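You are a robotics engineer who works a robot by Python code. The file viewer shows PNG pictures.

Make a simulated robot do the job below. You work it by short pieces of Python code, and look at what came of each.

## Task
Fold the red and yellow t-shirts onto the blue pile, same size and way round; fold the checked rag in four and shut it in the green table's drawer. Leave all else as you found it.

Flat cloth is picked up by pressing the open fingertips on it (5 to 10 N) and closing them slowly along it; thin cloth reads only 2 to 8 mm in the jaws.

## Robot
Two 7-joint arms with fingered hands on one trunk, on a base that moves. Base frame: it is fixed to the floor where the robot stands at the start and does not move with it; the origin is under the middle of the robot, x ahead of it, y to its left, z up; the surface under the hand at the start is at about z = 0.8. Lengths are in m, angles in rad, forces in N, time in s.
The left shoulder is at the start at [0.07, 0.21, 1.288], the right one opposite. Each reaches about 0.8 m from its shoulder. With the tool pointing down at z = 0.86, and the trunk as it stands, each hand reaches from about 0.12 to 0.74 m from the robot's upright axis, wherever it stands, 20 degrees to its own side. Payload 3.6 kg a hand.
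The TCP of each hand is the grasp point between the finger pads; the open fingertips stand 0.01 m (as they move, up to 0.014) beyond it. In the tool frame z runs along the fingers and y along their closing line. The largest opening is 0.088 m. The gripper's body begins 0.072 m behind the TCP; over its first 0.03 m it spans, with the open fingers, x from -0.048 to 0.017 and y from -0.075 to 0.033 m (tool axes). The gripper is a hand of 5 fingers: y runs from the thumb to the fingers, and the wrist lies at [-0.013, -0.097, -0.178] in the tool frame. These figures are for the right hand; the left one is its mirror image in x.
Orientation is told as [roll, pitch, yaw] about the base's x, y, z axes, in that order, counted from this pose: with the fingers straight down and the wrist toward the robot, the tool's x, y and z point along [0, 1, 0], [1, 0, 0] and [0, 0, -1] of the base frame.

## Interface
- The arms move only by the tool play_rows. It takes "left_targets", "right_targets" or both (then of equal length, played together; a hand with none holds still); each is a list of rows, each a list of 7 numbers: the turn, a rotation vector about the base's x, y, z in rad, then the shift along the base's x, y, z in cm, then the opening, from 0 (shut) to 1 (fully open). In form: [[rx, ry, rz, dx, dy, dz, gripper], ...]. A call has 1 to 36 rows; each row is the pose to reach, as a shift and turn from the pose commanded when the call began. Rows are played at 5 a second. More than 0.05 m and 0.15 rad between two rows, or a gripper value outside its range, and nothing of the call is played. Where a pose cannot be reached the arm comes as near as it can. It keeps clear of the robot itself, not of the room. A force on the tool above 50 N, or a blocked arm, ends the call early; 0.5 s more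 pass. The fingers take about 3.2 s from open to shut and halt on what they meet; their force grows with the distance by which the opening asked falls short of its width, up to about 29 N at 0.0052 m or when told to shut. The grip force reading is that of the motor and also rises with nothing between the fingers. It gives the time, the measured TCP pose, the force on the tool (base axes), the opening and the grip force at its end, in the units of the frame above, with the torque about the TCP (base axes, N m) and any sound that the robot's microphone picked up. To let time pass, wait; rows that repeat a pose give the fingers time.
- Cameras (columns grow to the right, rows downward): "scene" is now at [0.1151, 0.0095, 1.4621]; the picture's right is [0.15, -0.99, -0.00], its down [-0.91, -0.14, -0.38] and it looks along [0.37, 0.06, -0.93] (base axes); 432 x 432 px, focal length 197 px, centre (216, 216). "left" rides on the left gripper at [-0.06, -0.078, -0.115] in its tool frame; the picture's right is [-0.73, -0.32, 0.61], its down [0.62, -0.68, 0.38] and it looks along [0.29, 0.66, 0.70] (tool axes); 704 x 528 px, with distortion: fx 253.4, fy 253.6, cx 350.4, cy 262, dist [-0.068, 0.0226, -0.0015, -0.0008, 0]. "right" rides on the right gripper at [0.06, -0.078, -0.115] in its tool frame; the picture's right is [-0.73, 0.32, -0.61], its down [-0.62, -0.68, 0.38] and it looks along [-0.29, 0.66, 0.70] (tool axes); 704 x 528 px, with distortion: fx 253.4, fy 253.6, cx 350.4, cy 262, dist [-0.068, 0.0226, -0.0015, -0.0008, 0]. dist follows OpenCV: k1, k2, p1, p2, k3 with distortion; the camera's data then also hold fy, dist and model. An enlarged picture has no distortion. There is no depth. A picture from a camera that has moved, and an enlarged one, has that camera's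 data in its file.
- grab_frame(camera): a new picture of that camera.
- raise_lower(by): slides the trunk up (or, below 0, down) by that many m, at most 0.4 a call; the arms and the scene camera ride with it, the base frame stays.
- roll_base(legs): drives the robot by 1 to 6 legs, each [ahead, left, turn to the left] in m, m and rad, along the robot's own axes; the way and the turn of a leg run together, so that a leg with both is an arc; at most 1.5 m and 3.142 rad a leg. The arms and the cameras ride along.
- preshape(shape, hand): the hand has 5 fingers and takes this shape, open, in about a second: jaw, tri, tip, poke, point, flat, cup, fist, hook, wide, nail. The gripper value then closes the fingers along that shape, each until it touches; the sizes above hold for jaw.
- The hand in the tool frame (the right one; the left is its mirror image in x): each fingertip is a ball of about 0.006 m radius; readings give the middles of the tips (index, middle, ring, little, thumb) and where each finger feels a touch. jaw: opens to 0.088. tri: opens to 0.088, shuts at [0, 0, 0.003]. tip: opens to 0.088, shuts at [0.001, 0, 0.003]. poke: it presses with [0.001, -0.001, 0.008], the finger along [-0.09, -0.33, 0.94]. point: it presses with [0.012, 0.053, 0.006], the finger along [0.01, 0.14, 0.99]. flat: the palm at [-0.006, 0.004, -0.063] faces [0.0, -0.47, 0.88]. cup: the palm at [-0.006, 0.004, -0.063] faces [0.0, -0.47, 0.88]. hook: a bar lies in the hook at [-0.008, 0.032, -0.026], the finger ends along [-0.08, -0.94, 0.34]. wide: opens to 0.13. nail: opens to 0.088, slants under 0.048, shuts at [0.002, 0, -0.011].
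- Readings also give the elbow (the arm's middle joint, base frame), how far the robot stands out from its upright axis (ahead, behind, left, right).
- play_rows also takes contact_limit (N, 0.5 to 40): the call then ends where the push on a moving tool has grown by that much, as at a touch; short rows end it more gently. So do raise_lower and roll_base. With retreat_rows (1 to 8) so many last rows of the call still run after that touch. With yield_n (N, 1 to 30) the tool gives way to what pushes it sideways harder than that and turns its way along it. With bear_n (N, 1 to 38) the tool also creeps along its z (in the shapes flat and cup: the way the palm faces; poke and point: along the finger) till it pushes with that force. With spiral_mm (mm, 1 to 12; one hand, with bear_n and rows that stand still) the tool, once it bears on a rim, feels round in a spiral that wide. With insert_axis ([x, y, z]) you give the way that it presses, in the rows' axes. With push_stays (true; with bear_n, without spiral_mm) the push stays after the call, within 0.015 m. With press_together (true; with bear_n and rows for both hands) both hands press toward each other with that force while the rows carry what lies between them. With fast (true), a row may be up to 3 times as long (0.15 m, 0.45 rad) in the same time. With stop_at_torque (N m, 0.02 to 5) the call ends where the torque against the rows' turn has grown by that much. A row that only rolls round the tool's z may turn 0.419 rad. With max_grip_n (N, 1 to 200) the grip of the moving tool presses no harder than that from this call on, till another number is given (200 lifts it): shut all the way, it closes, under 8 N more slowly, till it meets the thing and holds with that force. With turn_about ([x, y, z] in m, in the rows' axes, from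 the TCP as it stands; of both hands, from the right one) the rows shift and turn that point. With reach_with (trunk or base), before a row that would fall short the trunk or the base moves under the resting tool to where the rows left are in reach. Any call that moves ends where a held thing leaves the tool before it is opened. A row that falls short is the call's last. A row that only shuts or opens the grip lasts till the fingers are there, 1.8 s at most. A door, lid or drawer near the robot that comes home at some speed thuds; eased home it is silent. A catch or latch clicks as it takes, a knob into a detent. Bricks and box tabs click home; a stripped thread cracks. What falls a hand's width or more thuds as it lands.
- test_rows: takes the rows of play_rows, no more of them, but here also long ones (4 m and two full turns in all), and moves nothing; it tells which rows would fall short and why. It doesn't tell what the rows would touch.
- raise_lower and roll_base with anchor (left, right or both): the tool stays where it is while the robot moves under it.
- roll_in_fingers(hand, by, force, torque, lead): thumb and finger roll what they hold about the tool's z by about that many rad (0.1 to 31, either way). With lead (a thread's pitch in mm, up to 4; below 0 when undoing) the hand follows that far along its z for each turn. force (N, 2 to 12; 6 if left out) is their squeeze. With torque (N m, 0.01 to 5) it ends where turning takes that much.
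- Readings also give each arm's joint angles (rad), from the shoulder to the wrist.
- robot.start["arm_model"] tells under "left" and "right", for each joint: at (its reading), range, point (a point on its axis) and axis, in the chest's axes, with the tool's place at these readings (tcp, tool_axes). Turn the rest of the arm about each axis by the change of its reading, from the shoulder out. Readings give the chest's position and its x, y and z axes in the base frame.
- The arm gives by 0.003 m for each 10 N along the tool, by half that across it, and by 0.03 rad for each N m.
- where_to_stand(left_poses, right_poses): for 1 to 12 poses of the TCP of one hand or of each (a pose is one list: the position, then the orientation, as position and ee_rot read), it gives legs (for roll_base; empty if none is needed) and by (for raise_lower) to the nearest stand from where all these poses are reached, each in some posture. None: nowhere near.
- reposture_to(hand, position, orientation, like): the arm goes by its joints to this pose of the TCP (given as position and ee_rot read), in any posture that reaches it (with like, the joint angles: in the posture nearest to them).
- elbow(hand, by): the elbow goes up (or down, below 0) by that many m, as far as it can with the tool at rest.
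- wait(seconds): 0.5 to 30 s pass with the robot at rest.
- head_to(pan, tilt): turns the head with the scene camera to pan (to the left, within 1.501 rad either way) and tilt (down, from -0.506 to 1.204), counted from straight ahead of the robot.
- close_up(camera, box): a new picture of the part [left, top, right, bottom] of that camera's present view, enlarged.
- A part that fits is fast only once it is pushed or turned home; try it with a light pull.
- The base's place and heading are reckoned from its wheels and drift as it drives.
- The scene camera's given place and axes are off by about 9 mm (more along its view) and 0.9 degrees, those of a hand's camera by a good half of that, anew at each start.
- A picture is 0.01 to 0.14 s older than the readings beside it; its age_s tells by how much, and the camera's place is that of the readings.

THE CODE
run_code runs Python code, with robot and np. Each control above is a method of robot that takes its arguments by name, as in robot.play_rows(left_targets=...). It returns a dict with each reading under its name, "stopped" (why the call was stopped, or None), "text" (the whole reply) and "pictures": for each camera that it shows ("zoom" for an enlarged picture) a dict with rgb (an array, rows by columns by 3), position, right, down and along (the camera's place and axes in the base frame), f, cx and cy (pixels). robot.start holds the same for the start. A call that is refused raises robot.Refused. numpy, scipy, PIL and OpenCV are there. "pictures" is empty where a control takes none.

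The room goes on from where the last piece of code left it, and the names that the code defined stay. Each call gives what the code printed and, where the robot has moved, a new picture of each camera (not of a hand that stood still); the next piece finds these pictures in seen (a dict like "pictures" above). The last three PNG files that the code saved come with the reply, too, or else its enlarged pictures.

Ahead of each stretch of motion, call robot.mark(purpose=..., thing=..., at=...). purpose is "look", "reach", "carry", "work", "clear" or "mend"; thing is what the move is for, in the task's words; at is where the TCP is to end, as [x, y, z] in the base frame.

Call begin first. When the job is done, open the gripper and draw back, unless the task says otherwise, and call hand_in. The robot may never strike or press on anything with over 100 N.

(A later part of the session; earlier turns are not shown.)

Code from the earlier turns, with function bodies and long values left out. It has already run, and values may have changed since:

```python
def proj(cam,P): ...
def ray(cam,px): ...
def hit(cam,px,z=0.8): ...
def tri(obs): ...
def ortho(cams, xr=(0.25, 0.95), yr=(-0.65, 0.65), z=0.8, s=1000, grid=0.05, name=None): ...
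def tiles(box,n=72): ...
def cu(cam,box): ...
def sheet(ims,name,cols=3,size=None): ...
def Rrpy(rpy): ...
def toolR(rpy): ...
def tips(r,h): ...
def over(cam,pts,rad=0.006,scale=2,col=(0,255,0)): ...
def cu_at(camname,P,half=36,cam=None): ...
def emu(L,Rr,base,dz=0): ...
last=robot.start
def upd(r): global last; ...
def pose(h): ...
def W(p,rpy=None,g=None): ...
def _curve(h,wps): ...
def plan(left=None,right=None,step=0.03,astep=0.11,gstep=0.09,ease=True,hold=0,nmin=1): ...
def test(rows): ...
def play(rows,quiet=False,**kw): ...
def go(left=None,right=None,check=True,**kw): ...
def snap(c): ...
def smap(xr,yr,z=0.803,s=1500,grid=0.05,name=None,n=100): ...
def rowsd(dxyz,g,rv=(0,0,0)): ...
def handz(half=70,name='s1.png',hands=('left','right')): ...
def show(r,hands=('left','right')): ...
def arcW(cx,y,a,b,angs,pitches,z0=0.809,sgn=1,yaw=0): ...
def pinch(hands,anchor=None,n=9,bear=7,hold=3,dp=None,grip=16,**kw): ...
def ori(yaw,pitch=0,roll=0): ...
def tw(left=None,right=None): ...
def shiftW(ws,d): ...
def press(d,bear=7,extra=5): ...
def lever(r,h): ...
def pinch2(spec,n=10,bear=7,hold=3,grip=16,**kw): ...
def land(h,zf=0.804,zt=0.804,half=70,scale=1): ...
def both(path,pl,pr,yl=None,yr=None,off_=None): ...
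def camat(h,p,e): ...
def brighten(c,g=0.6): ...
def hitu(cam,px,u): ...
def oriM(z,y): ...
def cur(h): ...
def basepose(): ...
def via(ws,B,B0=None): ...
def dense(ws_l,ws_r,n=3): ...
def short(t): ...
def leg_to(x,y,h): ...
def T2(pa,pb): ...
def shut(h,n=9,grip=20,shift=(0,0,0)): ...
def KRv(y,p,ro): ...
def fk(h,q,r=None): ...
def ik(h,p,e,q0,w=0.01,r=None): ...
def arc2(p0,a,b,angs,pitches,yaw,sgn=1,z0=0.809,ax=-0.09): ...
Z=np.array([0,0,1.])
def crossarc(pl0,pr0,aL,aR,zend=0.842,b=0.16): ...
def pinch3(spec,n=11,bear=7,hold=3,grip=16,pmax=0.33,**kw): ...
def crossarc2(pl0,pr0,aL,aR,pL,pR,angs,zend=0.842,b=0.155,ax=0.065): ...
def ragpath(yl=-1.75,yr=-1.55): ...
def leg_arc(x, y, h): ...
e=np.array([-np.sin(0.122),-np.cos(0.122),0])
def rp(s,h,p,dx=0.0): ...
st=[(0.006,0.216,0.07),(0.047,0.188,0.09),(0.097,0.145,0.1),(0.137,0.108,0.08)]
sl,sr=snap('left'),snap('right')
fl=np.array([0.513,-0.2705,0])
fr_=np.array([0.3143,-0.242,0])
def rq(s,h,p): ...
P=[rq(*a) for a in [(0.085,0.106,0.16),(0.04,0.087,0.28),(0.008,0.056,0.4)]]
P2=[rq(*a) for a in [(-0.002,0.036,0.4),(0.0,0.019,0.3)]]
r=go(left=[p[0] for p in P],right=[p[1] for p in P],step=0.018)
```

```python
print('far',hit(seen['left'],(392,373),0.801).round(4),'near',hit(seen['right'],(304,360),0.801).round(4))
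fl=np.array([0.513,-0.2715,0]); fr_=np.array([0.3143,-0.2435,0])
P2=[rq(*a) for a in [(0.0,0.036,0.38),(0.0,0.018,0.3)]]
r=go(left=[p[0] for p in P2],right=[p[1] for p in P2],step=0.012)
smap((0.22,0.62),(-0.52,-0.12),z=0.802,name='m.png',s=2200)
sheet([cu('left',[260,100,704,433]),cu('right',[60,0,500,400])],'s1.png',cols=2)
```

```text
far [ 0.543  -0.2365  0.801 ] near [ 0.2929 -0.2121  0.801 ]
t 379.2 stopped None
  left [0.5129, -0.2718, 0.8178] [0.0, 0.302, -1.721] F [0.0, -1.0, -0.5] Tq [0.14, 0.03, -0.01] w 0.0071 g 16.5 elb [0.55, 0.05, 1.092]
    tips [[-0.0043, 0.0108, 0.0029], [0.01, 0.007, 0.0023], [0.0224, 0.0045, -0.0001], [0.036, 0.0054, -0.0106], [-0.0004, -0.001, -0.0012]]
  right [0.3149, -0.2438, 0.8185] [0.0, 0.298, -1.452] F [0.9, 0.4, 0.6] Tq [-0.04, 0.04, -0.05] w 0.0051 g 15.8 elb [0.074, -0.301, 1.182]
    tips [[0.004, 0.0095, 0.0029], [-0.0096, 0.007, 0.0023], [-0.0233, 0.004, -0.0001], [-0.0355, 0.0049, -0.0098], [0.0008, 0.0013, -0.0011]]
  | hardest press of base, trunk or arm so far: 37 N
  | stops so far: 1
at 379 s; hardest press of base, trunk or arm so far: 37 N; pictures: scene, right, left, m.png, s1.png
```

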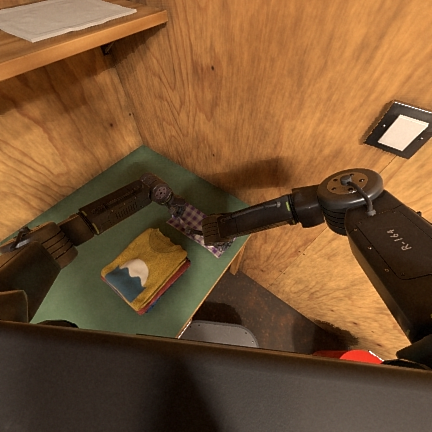

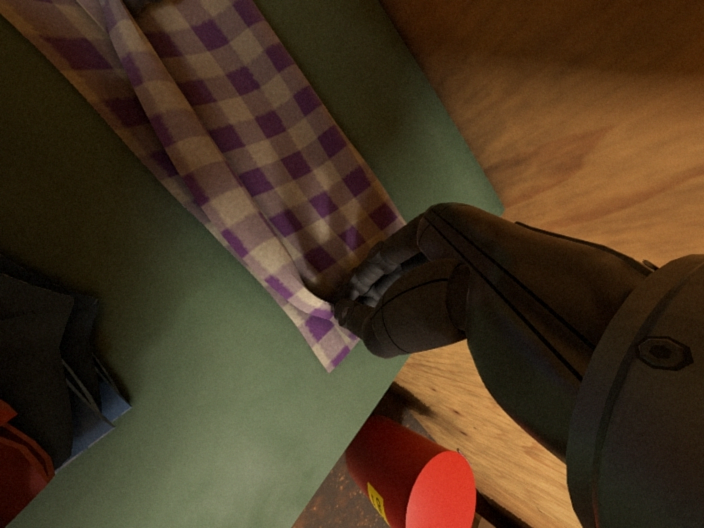

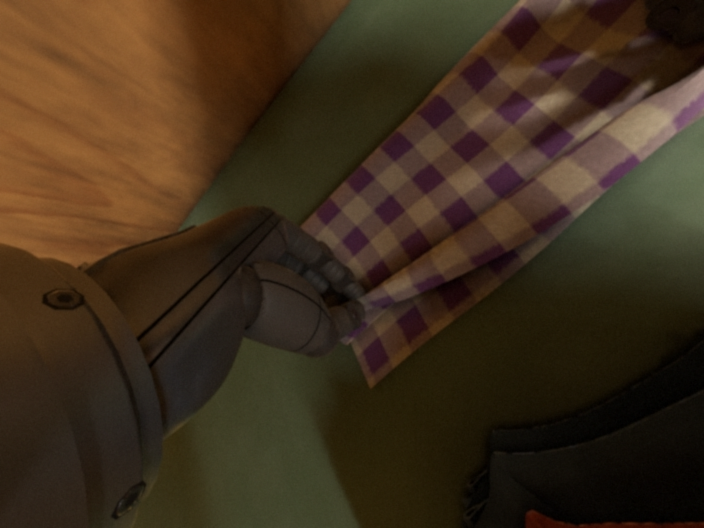

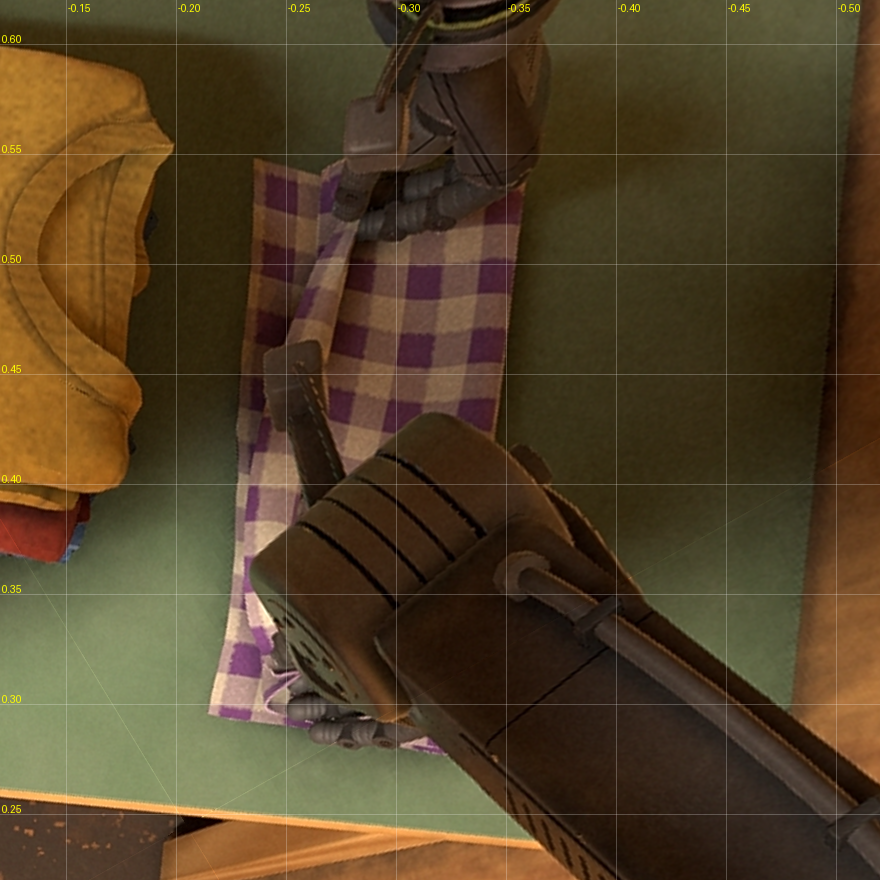

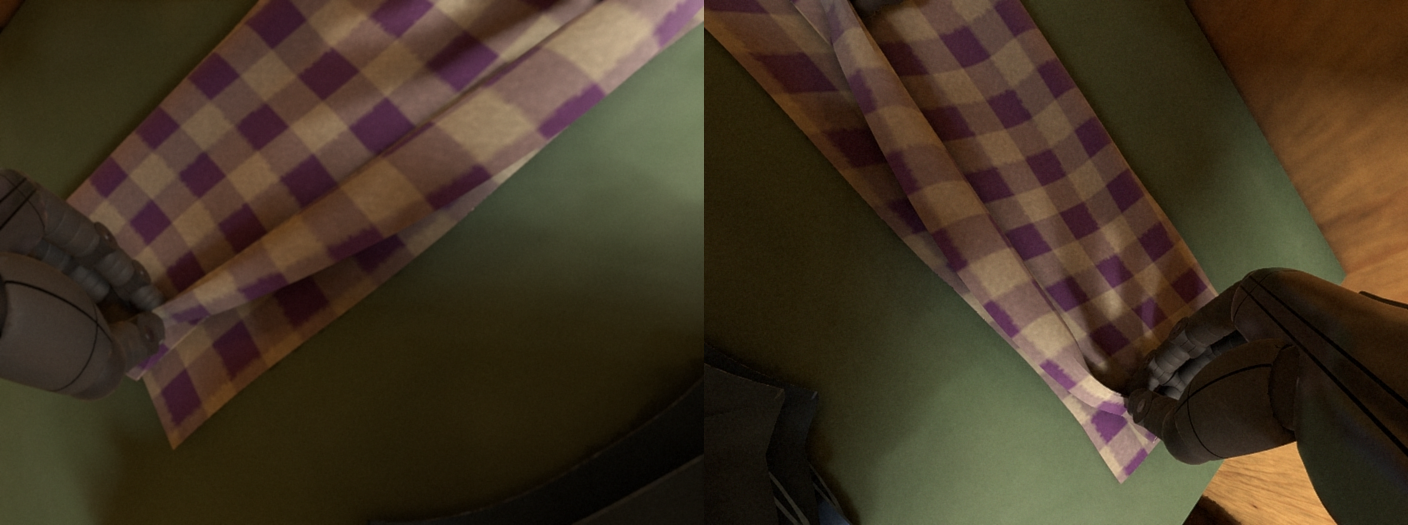

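```python
pl=pose('left')[0].copy(); pr=pose('right')[0].copy(); m=-e
wl=[W(pl+0.006*m-0.001*Z,ori(-1.72,0.25),0.12),W(pl+0.016*m-0.001*Z,ori(-1.72,0.18),0.27),W(pl+0.024*m+0.006*Z,ori(-1.72,0.15),0.36),W(pl+0.02*m+0.05*Z,ori(-1.62,0.12),0.36)]
wr=[W(pr+0.004*m-0.001*Z,ori(-1.45,0.25),0.12),W(pr+0.013*m-0.001*Z,ori(-1.45,0.18),0.27),W(pr+0.021*m+0.006*Z,ori(-1.45,0.15),0.36),W(pr+0.02*m+0.05*Z+[-0.02,0,0],ori(-1.35,0.12),0.36)]
robot.mark(purpose='clear',thing='checked rag',at=wl[-1][0].round(3).tolist())
r=go(left=wl,right=wr,step=0.013,gstep=0.05)
smap((0.22,0.62),(-0.52,-0.12),z=0.803,name='m.png',s=2200)
sheet([cu('left',[260,100,704,433]),cu('right',[0,0,500,400])],'s1.png',cols=2)
```

```text
t 382.5 stopped None
  left [0.5158, -0.2516, 0.8682] [0.0, 0.122, -1.62] F [0.3, -1.0, -0.3] Tq [0.12, 0.03, -0.02] w 0.0323 g 0.1 elb [0.578, 0.109, 1.107]
    tips [[-0.0056, 0.0222, 0.0026], [0.0085, 0.022, 0.0029], [0.0233, 0.0221, -0.0002], [0.0358, 0.0234, -0.01], [-0.0002, -0.0229, 0.0011]]
  right [0.297, -0.2233, 0.8683] [0.0, 0.12, -1.349] F [0.6, 0.3, -0.8] Tq [-0.07, 0.05, -0.08] w 0.0313 g 0.1 elb [0.078, -0.31, 1.216]
    tips [[0.0055, 0.0211, 0.0034], [-0.0093, 0.0207, 0.0031], [-0.023, 0.0221, 0.0001], [-0.0346, 0.0237, -0.0101], [0.0002, -0.022, 0.0023]]
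  | hardest press of base, trunk or arm so far: 37 N
  | stops so far: 1
at 382 s; hardest press of base, trunk or arm so far: 37 N; pictures: scene, right, left, m.png, s1.png
```

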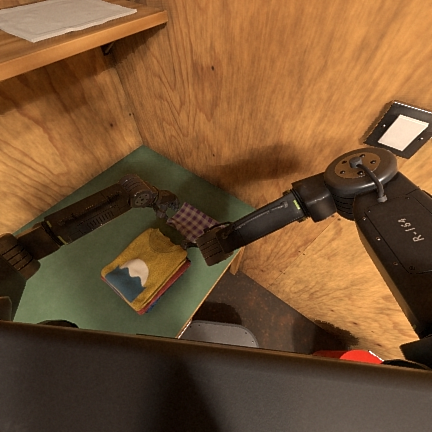

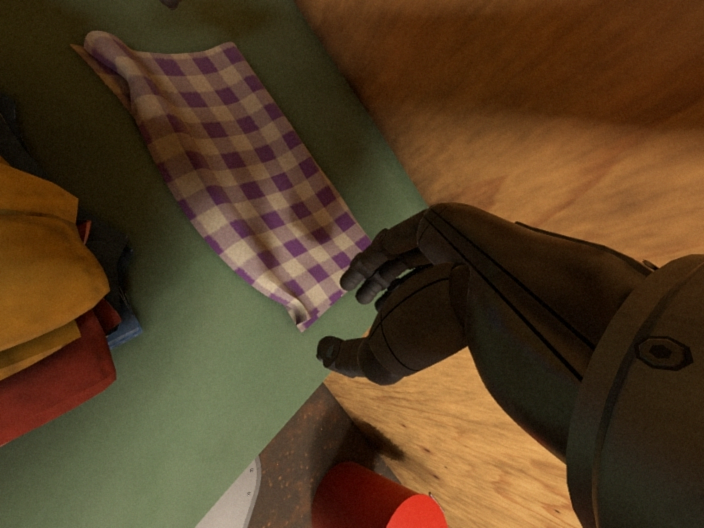

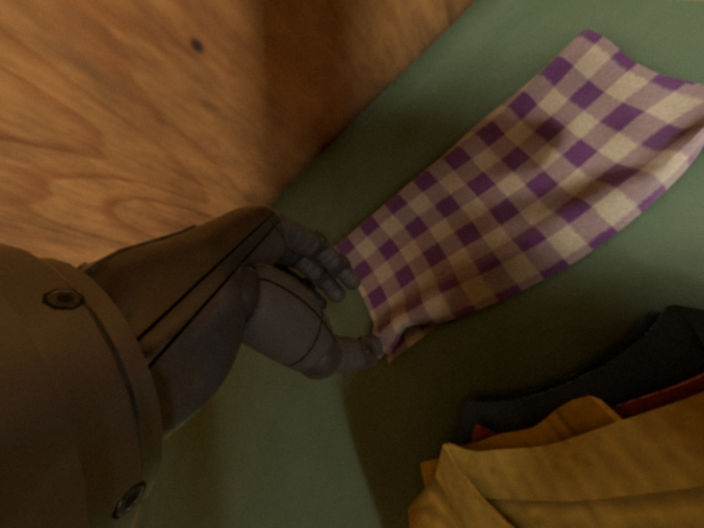

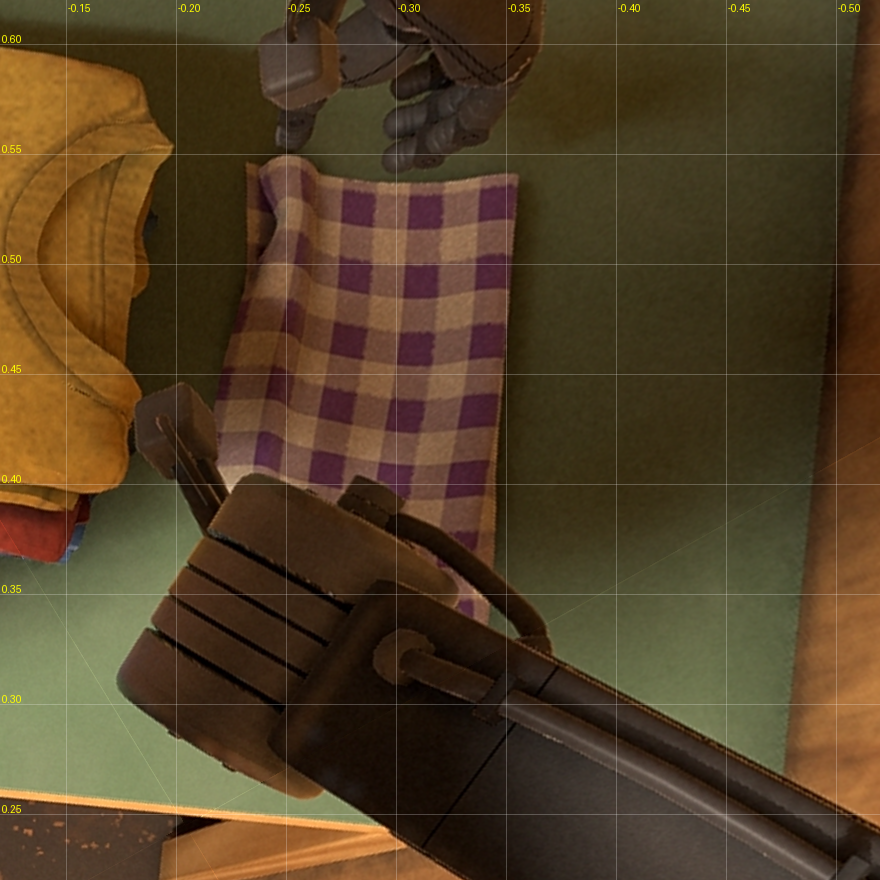

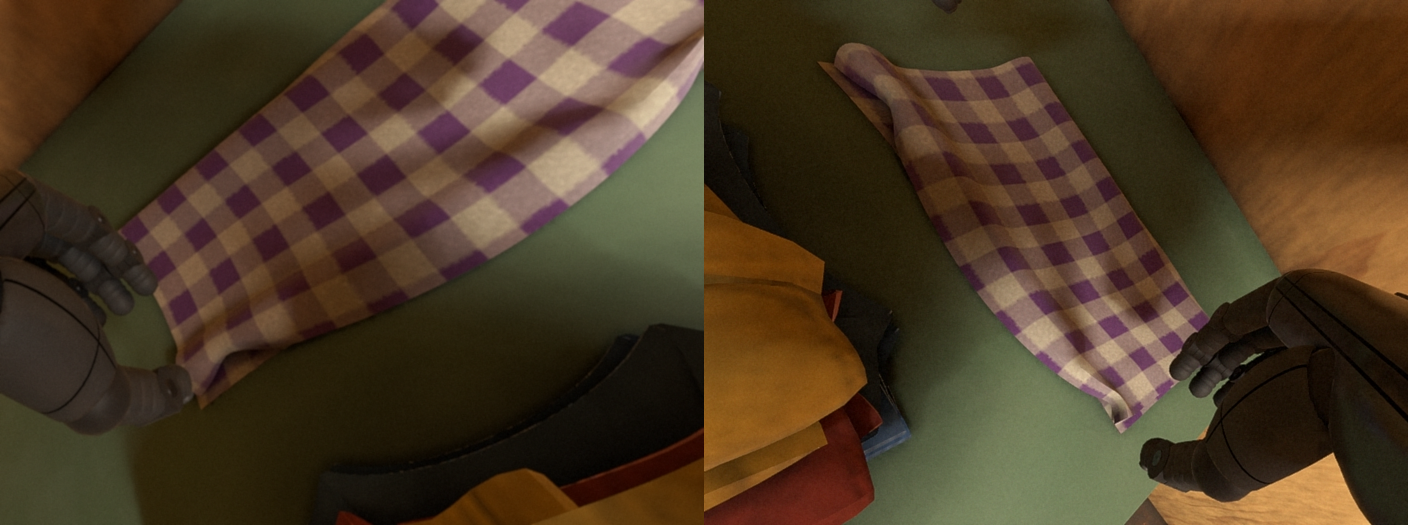

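```python
sheet([cu('left',[340,280,480,385]),cu('right',[250,260,370,350]),cu('right',[50,10,190,115]),cu_at('scene',[0.53,-0.27,0.805],16)],'s1.png',cols=2)
ud2=np.array([np.cos(-0.1),np.sin(-0.1),0])
g0=np.array([0.522,-0.292,0.811])
def second(yaw):
    ws=[W([0.53,-0.275,0.885],ori(-0.9,0.08),0.35),W(g0+0.03*Z,ori(yaw,0.02),0.35),W(g0,ori(yaw,0.02)),W(g0,ori(yaw,-0.07))]
    ws+=arc2(g0,0.105,0.09,[25,50,75,100,125,150,168],[-0.08,-0.12,-0.2,-0.28,-0.36,-0.45,-0.5],yaw,z0=0.811,ax=-0.1)
    ws+=[W(ws[-1][0]-0.035*ud2,ori(yaw,-0.3))]
    return ws
Rpark=W([0.03,-0.24,1.0],ori(-1.2,0.0),0.36)
for yaw in (-0.1,-0.3,-0.5):
    ws=second(yaw)
    print(yaw,short(tw(ws,[Rpark]*len(ws))))
```

```text
-0.1 left hand would fall short: row 9, 10, 11, 12 (row 9: joint 3, 6 at its end (1 is at the shoulder); short by 0.045 m and 0.105 rad | right hand would fall short: row 1, 2, 3, 4, 5, 6, 7, 8, 9, 10, 11, 12 (row 1: joint 3, 4, 6 at its end (1 is at the shoulder); short by 0.118 m and 0.087 rad
-0.3 left hand would fall short: row 9, 10, 11, 12 (row 9: joint 3, 6 at its end (1 is at the shoulder); short by 0.045 m and 0.087 rad | right hand would fall short: row 1, 2, 3, 4, 5, 6, 7, 8, 9, 10, 11, 12 (row 1: joint 3, 4, 6 at its end (1 is at the shoulder); short by 0.118 m and 0.087 rad
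-0.5 left hand would fall short: row 9, 10, 11, 12 (row 9: the arm would meet the robot's body; short by 0.019 m and 0.035 rad | right hand would fall short: row 1, 2, 3, 4, 5, 6, 7, 8, 9, 10, 11, 12 (row 1: joint 3, 4, 6 at its end (1 is at the shoulder); short by 0.118 m and 0.087 rad
at 382 s; hardest press of base, trunk or arm so far: 37 N; pictures: scene, s1.png
```

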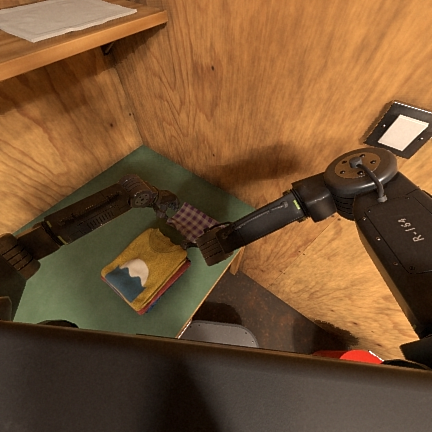

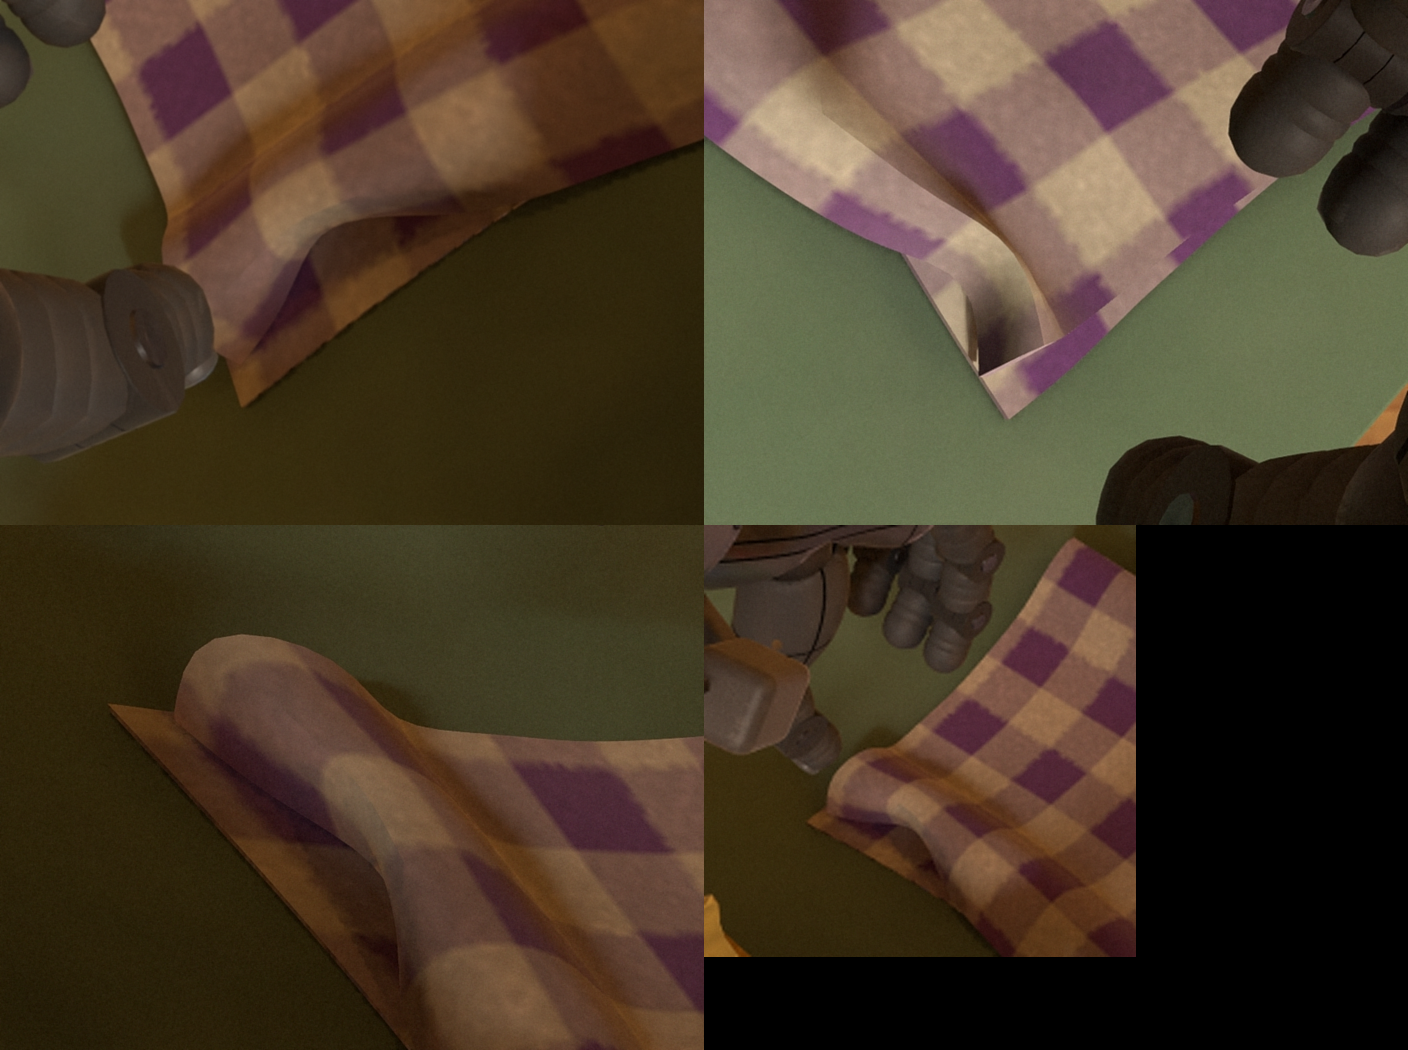

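```python
sl,sr=snap('left'),snap('right')
cs={'far open (low)':hit(sl,(388,361),0.801),'far open (low) R':hit(sr,(71,44),0.801),'far fold R':hit(sr,(233,42),0.806),'near open':hit(sr,(301,332),0.801),'near fold L':hit(sl,(589,30),0.806),'mid open':hit(sl,(553,280),0.801),'mid fold':hit(sl,(470,131),0.806)}
for k,v in cs.items(): print(k,v.round(4))
gm=np.array([0.413,-0.286,0.812])
for yaw in (-0.11,-3.25):
  ws=[W([0.47,-0.275,0.9],ori((yaw-1.62)/2,0.05),0.4),W(gm+0.03*Z,ori(yaw,-0.015),0.4),W(gm,ori(yaw,-0.015)),W(gm+[-0.03,0,0],ori(yaw,-0.1)),W(gm+[0,-0.03,0],ori(yaw,-0.1)),W(gm+[0,0,0.16],ori(yaw,0.0))]
  for Rp in (W([0.10,-0.25,0.90],ori(-1.0,0.0),0.36),W([0.10,-0.26,0.88],ori(-0.7,-0.2),0.36)):
    print(yaw,Rp[0],short(tw(ws,[Rp]*len(ws))))
```

```text
far open (low) [ 0.5402 -0.2334  0.801 ]
far open (low) R [ 0.546  -0.2316  0.801 ]
far fold R [ 0.5422 -0.3575  0.806 ]
near open [ 0.2914 -0.2186  0.801 ]
near fold L [ 0.2681 -0.3316  0.806 ]
mid open [ 0.4166 -0.2117  0.801 ]
mid fold [ 0.3679 -0.3409  0.806 ]
-0.11 [ 0.1  -0.25  0.9 ] every row is in reach
-0.11 [ 0.1  -0.26  0.88] every row is in reach
-3.25 [ 0.1  -0.25  0.9 ] left hand would fall short: row 5 (row 5: joint 6 at its end (1 is at the shoulder); short by 0.004 m and 0.0 rad
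-3.25 [ 0.1  -0.26  0.88] left hand would fall short: row 5 (row 5: joint 6 at its end (1 is at the shoulder); short by 0.004 m and 0.0 rad
at 382 s; hardest press of base, trunk or arm so far: 37 N; pictures: scene
```

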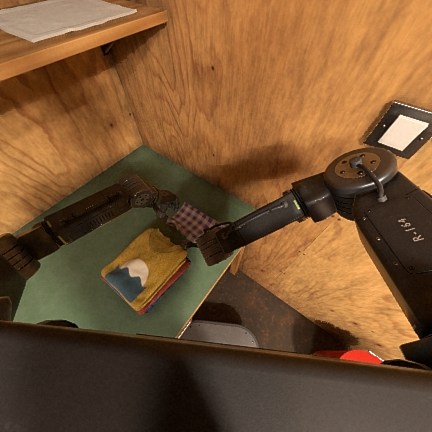

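```python
wl=[W([0.485,-0.272,0.885],ori(-1.05,0.05),0.38),W([0.43,-0.286,0.872],ori(-0.35,0.0),0.42),W([0.4105,-0.289,0.834],ori(-0.10,-0.015),0.42)]
wr=[W([0.20,-0.235,0.885],ori(-1.15,0.05),0.36),W([0.125,-0.245,0.875],ori(-0.95,-0.05),0.36),W([0.10,-0.25,0.86],ori(-0.85,-0.1),0.36)]
print(tw(wl,wr))
robot.mark(purpose='reach',thing='checked rag',at=[0.4105,-0.289,0.812])
r=go(left=wl,right=wr,step=0.03,astep=0.125)
print(r['stands out'],r['left_joint angles'])
smap((0.22,0.62),(-0.52,-0.12),z=0.803,name='m.png',s=2200)
sheet([land('left',0.804,0.804,half=200)],'s1.png',cols=1)
print(tips(last,'left').round(4))
```

```text
every row is in reach
t 386.7 stopped None
  left [0.4101, -0.2893, 0.8339] [0.003, -0.018, -0.099] F [0.8, -0.3, -0.3] Tq [0.02, 0.07, 0.01] w 0.0371 g 0.1 elb [0.474, -0.117, 1.204]
    tips [[-0.0053, 0.0242, 0.0031], [0.0091, 0.0239, 0.0026], [0.0225, 0.0251, 0.0006], [0.0368, 0.0259, -0.0105], [-0.0002, -0.0249, 0.0017]]
  right [0.0999, -0.2511, 0.86] [0.0, -0.101, -0.848] F [0.8, -0.1, -0.3] Tq [0.03, 0.06, -0.07] w 0.0313 g 0.2 elb [-0.155, -0.32, 1.214]
    tips [[0.0055, 0.0211, 0.0034], [-0.0093, 0.0207, 0.0031], [-0.023, 0.0221, 0.0001], [-0.0346, 0.0237, -0.0101], [0.0002, -0.022, 0.0023]]
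  | hardest press of base, trunk or arm so far: 37 N
  | stops so far: 1
[0.53, 0.27, 0.3, 0.5] [1.367, 0.136, -2.241, 1.422, 1.014, -1.412, 2.618]
[[ 0.4337 -0.297   0.8312]
 [ 0.4348 -0.2826  0.8318]
 [ 0.4373 -0.2694  0.8338]
 [ 0.4393 -0.2553  0.845 ]
 [ 0.3853 -0.287   0.8318]]
at 387 s; hardest press of base, trunk or arm so far: 37 N; pictures: scene, right, left, m.png, s1.png
```

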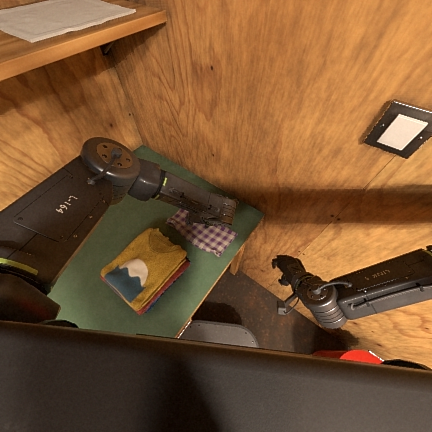

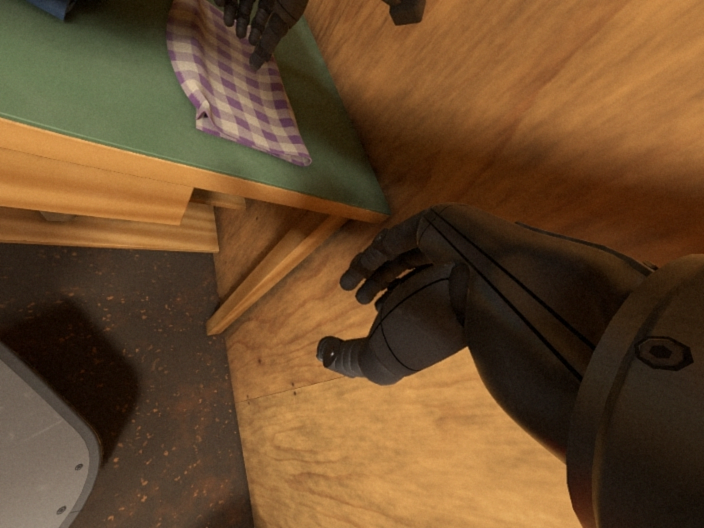

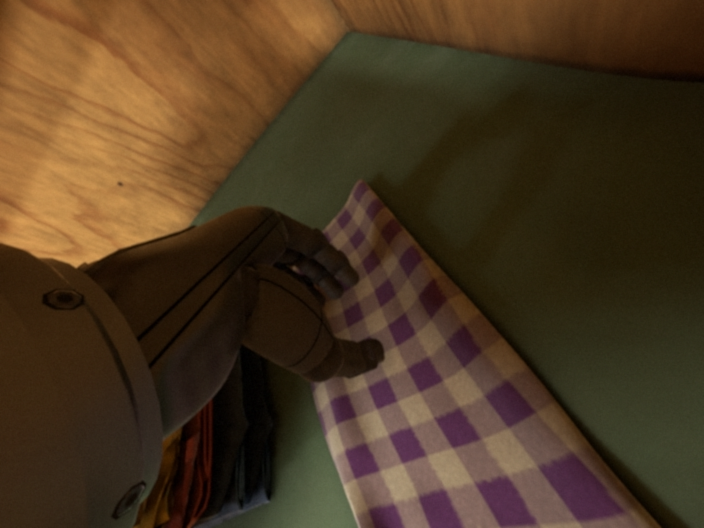

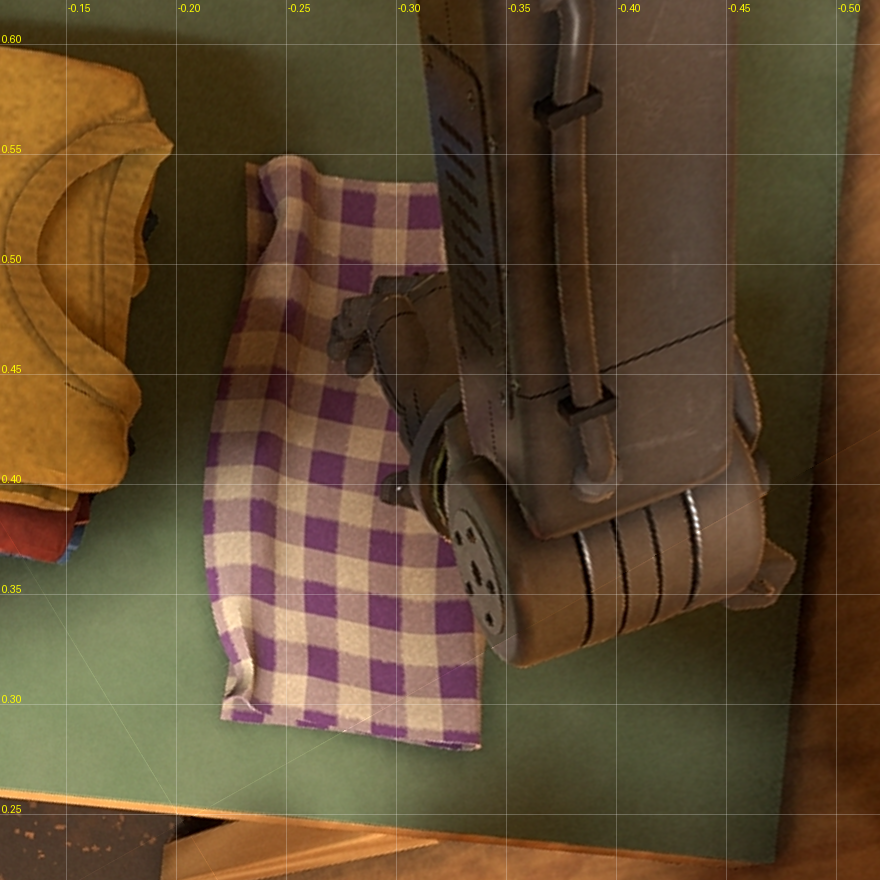

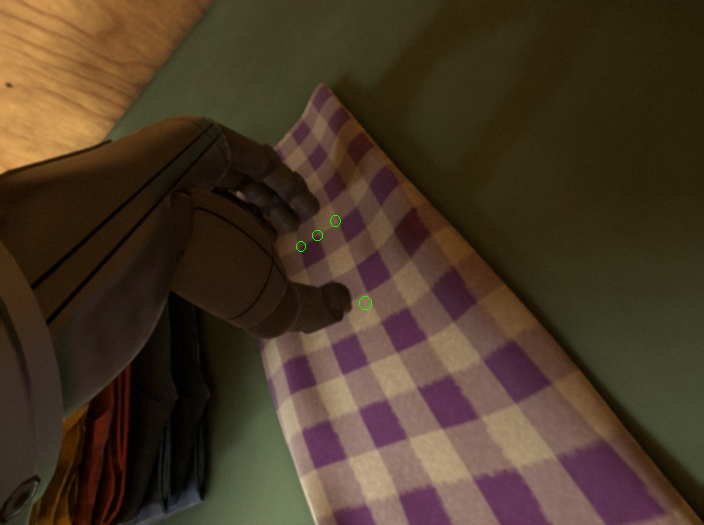

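```python
r=press({'left':[-0.0005,0.001,-0.018]},extra=4)
print(lever(r,'left')); print(tips(last,'left').round(4)); print(r['left_joint angles'])
handz(90,hands=('left',))
```

```text
t 388.4 stopped None
  left [0.4093, -0.2885, 0.8111] [0.003, -0.012, -0.1] F [0.66, 0.8, 10.72] Tq [-0.01, 0.3, -0.06] w 0.0371 g 0.1 elb [0.467, -0.114, 1.186]
    tips [[-0.0053, 0.0242, 0.0031], [0.0087, 0.0247, 0.0033], [0.0225, 0.0251, 0.0006], [0.0368, 0.0259, -0.0105], [0.0011, -0.0247, 0.0026]]
  | hardest press of base, trunk or arm so far: 37 N
  | stops so far: 1
(0.2973230262504204, 0.027735356926345184)
[[ 0.4329 -0.2962  0.8083]
 [ 0.4348 -0.2823  0.8081]
 [ 0.4365 -0.2686  0.8109]
 [ 0.4386 -0.2545  0.822 ]
 [ 0.3849 -0.2849  0.8082]]
[1.306, 0.119, -2.243, 1.344, 0.984, -1.379, 2.606]
at 388 s; hardest press of base, trunk or arm so far: 37 N; pictures: scene, left, s1.png
```

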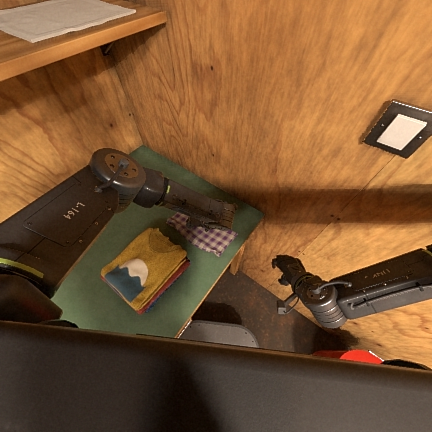

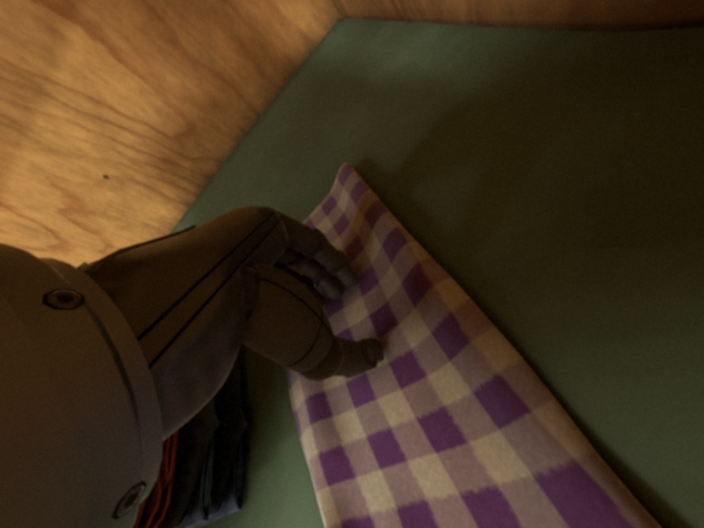

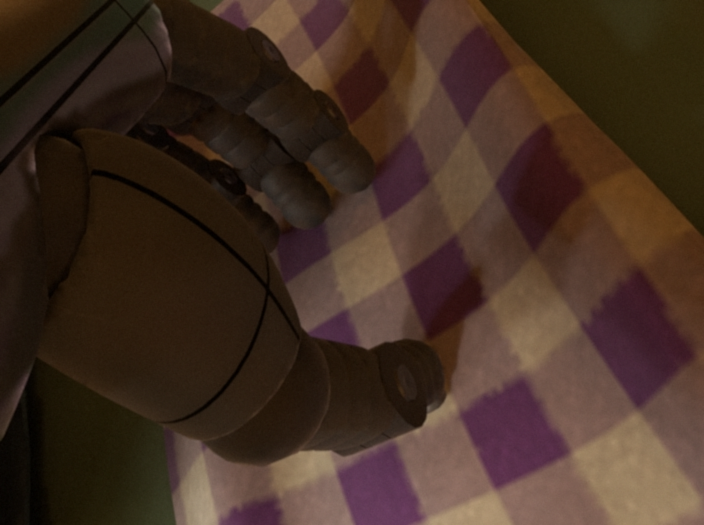

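```python
r=pinch2({'left':(0.0,0.018,-0.015)},n=13,bear=8)
smap((0.22,0.62),(-0.52,-0.12),z=0.803,name='m.png',s=2200)
sheet([cu_at('left',pose('left')[0],130),cu('right',[130,0,340,175])],'s1.png',cols=2)
```

```text
t 392.3 stopped None
  left [0.4098, -0.2892, 0.8102] [0.0, -0.038, -0.103] F [0.87, -0.63, 9.06] Tq [0.08, -0.03, 0.06] w 0.0078 g 15.8 elb [0.463, -0.115, 1.184]
    tips [[-0.0038, 0.0095, 0.0033], [0.0093, 0.0107, 0.0022], [0.0227, 0.0068, 0.0], [0.0362, 0.0083, -0.0101], [0.0003, -0.0031, 0.0012]]
  | hardest press of base, trunk or arm so far: 37 N
  | stops so far: 1
at 392 s; hardest press of base, trunk or arm so far: 37 N; pictures: scene, left, m.png, s1.png
```

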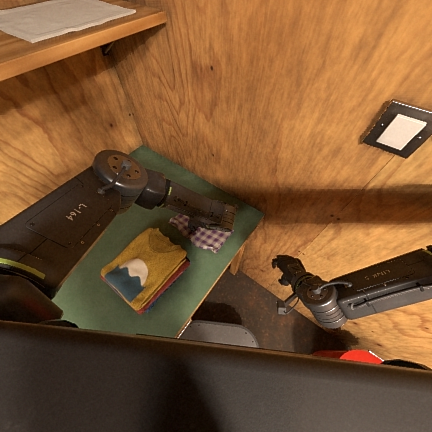

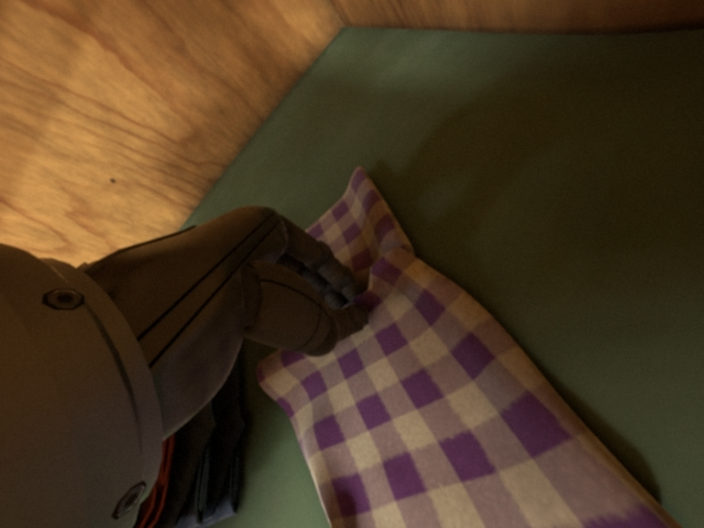

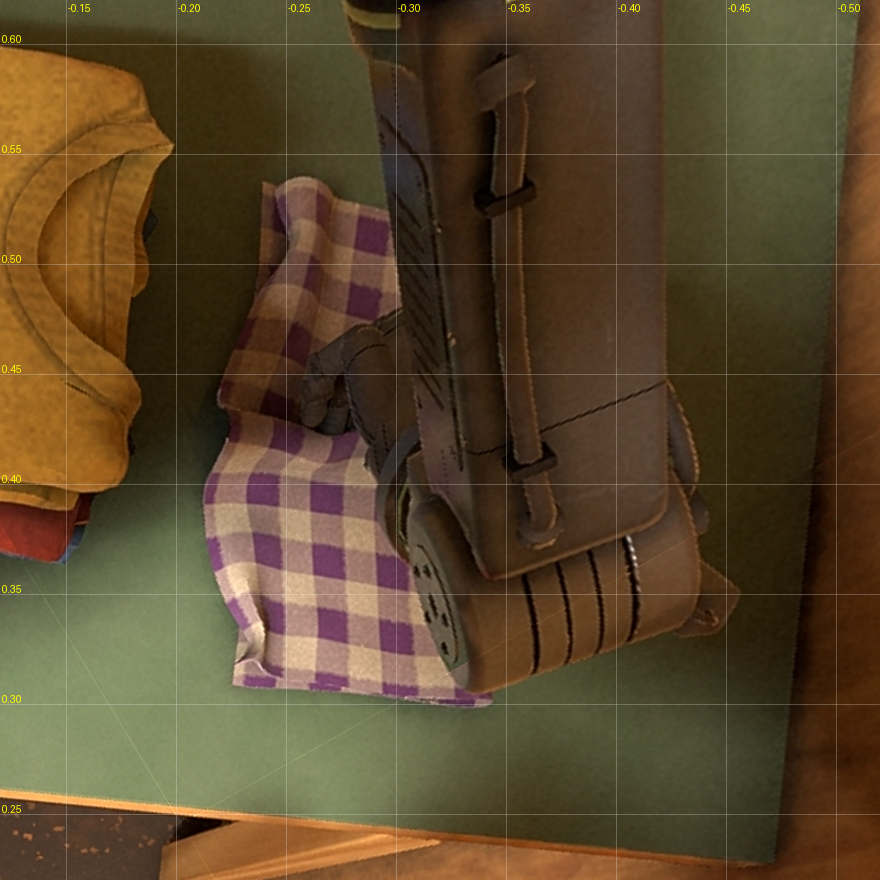

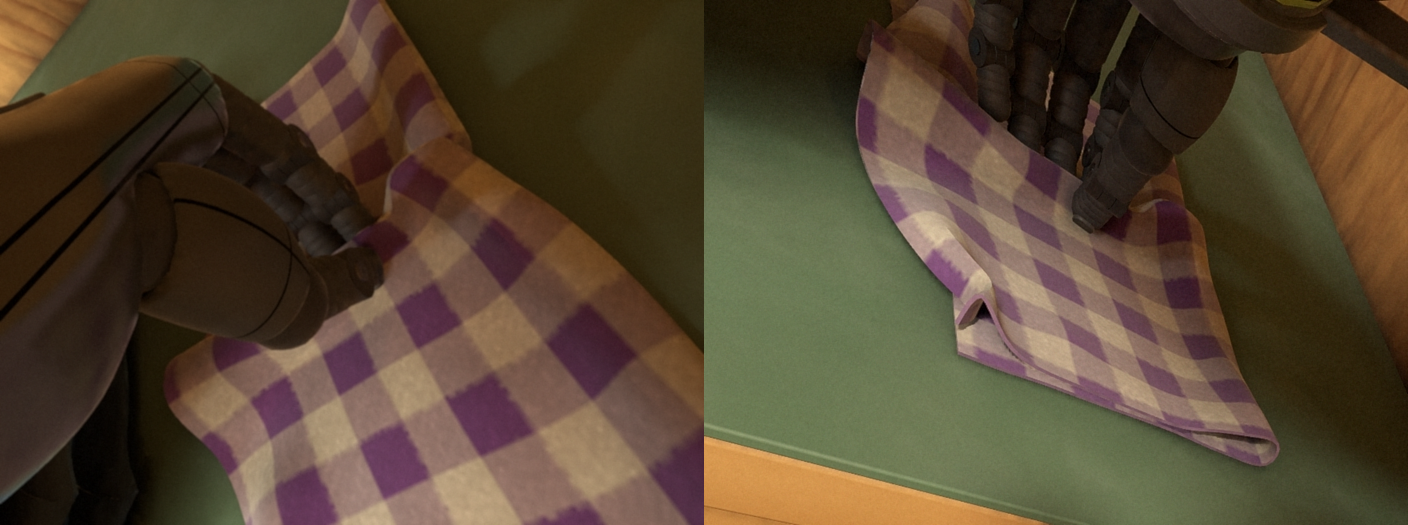

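```python
pl=pose('left')[0].copy()
robot.mark(purpose='work',thing='checked rag',at=(pl+0.14*Z).round(3).tolist())
wl=[W(pl+0.06*Z,ori(-0.1,0.0)),W(pl+0.14*Z,ori(-0.12,0.05))]
r=go(left=wl,step=0.016,hold=2)
sheet([cu('left',[200,130,620,445]),cu('right',[0,0,340,255]),cu_at('scene',[0.41,-0.285,0.88],30)],'s1.png',cols=2)
```

```text
t 395.2 stopped None
  left [0.41, -0.2878, 0.9463] [0.002, 0.051, -0.117] F [0.07, -0.2, -0.83] Tq [0.06, -0.07, 0.03] w 0.0071 g 16.3 elb [0.497, -0.114, 1.314]
    tips [[-0.0038, 0.0095, 0.0033], [0.0076, 0.0104, 0.0019], [0.0229, 0.0057, 0.0008], [0.0353, 0.007, -0.0102], [0.0003, -0.0031, 0.0012]]
  | hardest press of base, trunk or arm so far: 37 N
  | stops so far: 1
at 396 s; hardest press of base, trunk or arm so far: 37 N; pictures: scene, left, s1.png
```

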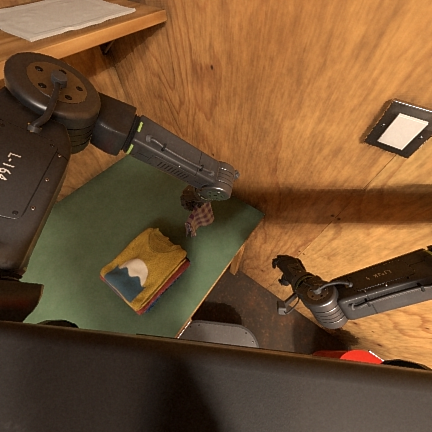

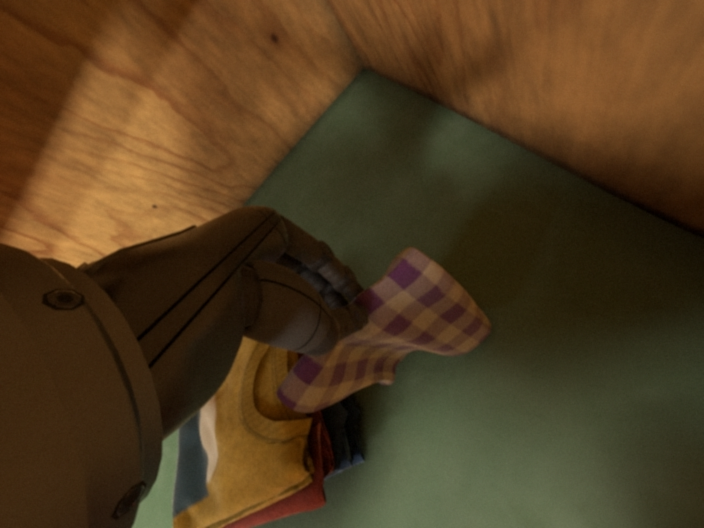

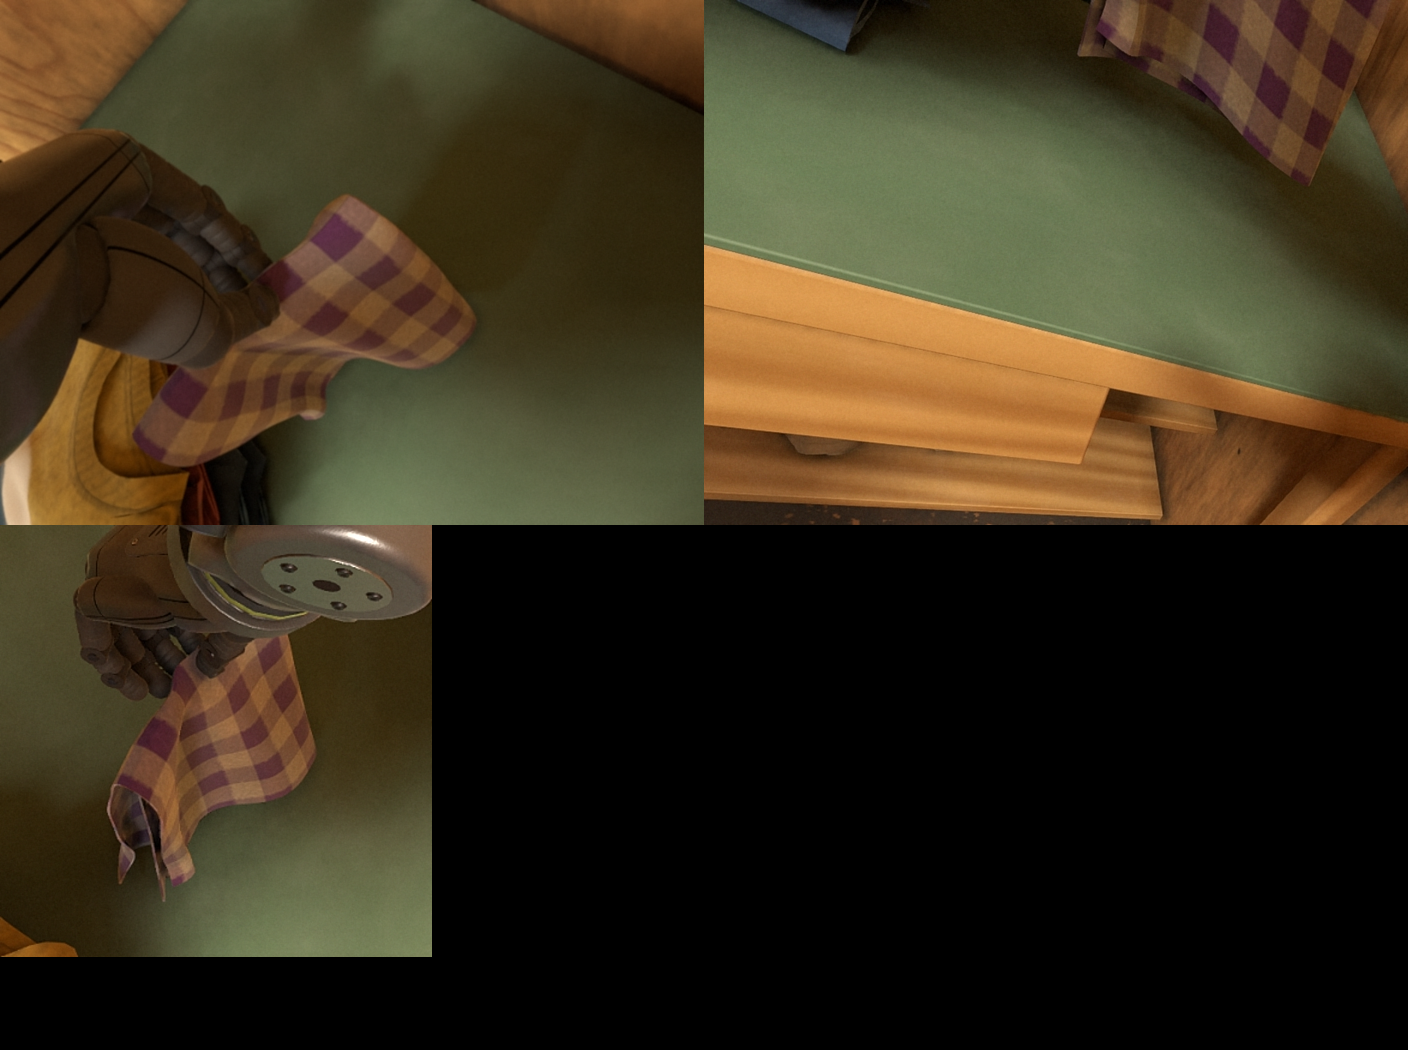

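```python
robot.mark(purpose='look',thing='floor behind the robot',at=pose('left')[0].round(3).tolist())
r=robot.head_to(pan=-1.5,tilt=0.75); upd(r)
c=snap('scene')
pts=np.array([[x,y,0.0] for x in (-0.3,-0.55,-0.8) for y in (-0.05,0.2,0.45)])
uv,dz=proj(c,pts); print(np.c_[pts[:,:2],uv.round(0)])
im=over(cu('scene',[0,0,432,432]),pts,rad=0.02,scale=2); sheet([im],'s1.png',cols=1)
```

```text
[[-3.00e-01 -5.00e-02  2.33e+02  3.50e+02]
 [-3.00e-01  2.00e-01  2.71e+02  3.74e+02]
 [-3.00e-01  4.50e-01  3.15e+02  4.03e+02]
 [-5.50e-01 -5.00e-02  2.48e+02  3.14e+02]
 [-5.50e-01  2.00e-01  2.82e+02  3.33e+02]
 [-5.50e-01  4.50e-01  3.22e+02  3.55e+02]
 [-8.00e-01 -5.00e-02  2.60e+02  2.86e+02]
 [-8.00e-01  2.00e-01  2.92e+02  3.01e+02]
 [-8.00e-01  4.50e-01  3.27e+02  3.19e+02]]
at 398 s; hardest press of base, trunk or arm so far: 37 N; pictures: scene, s1.png
```

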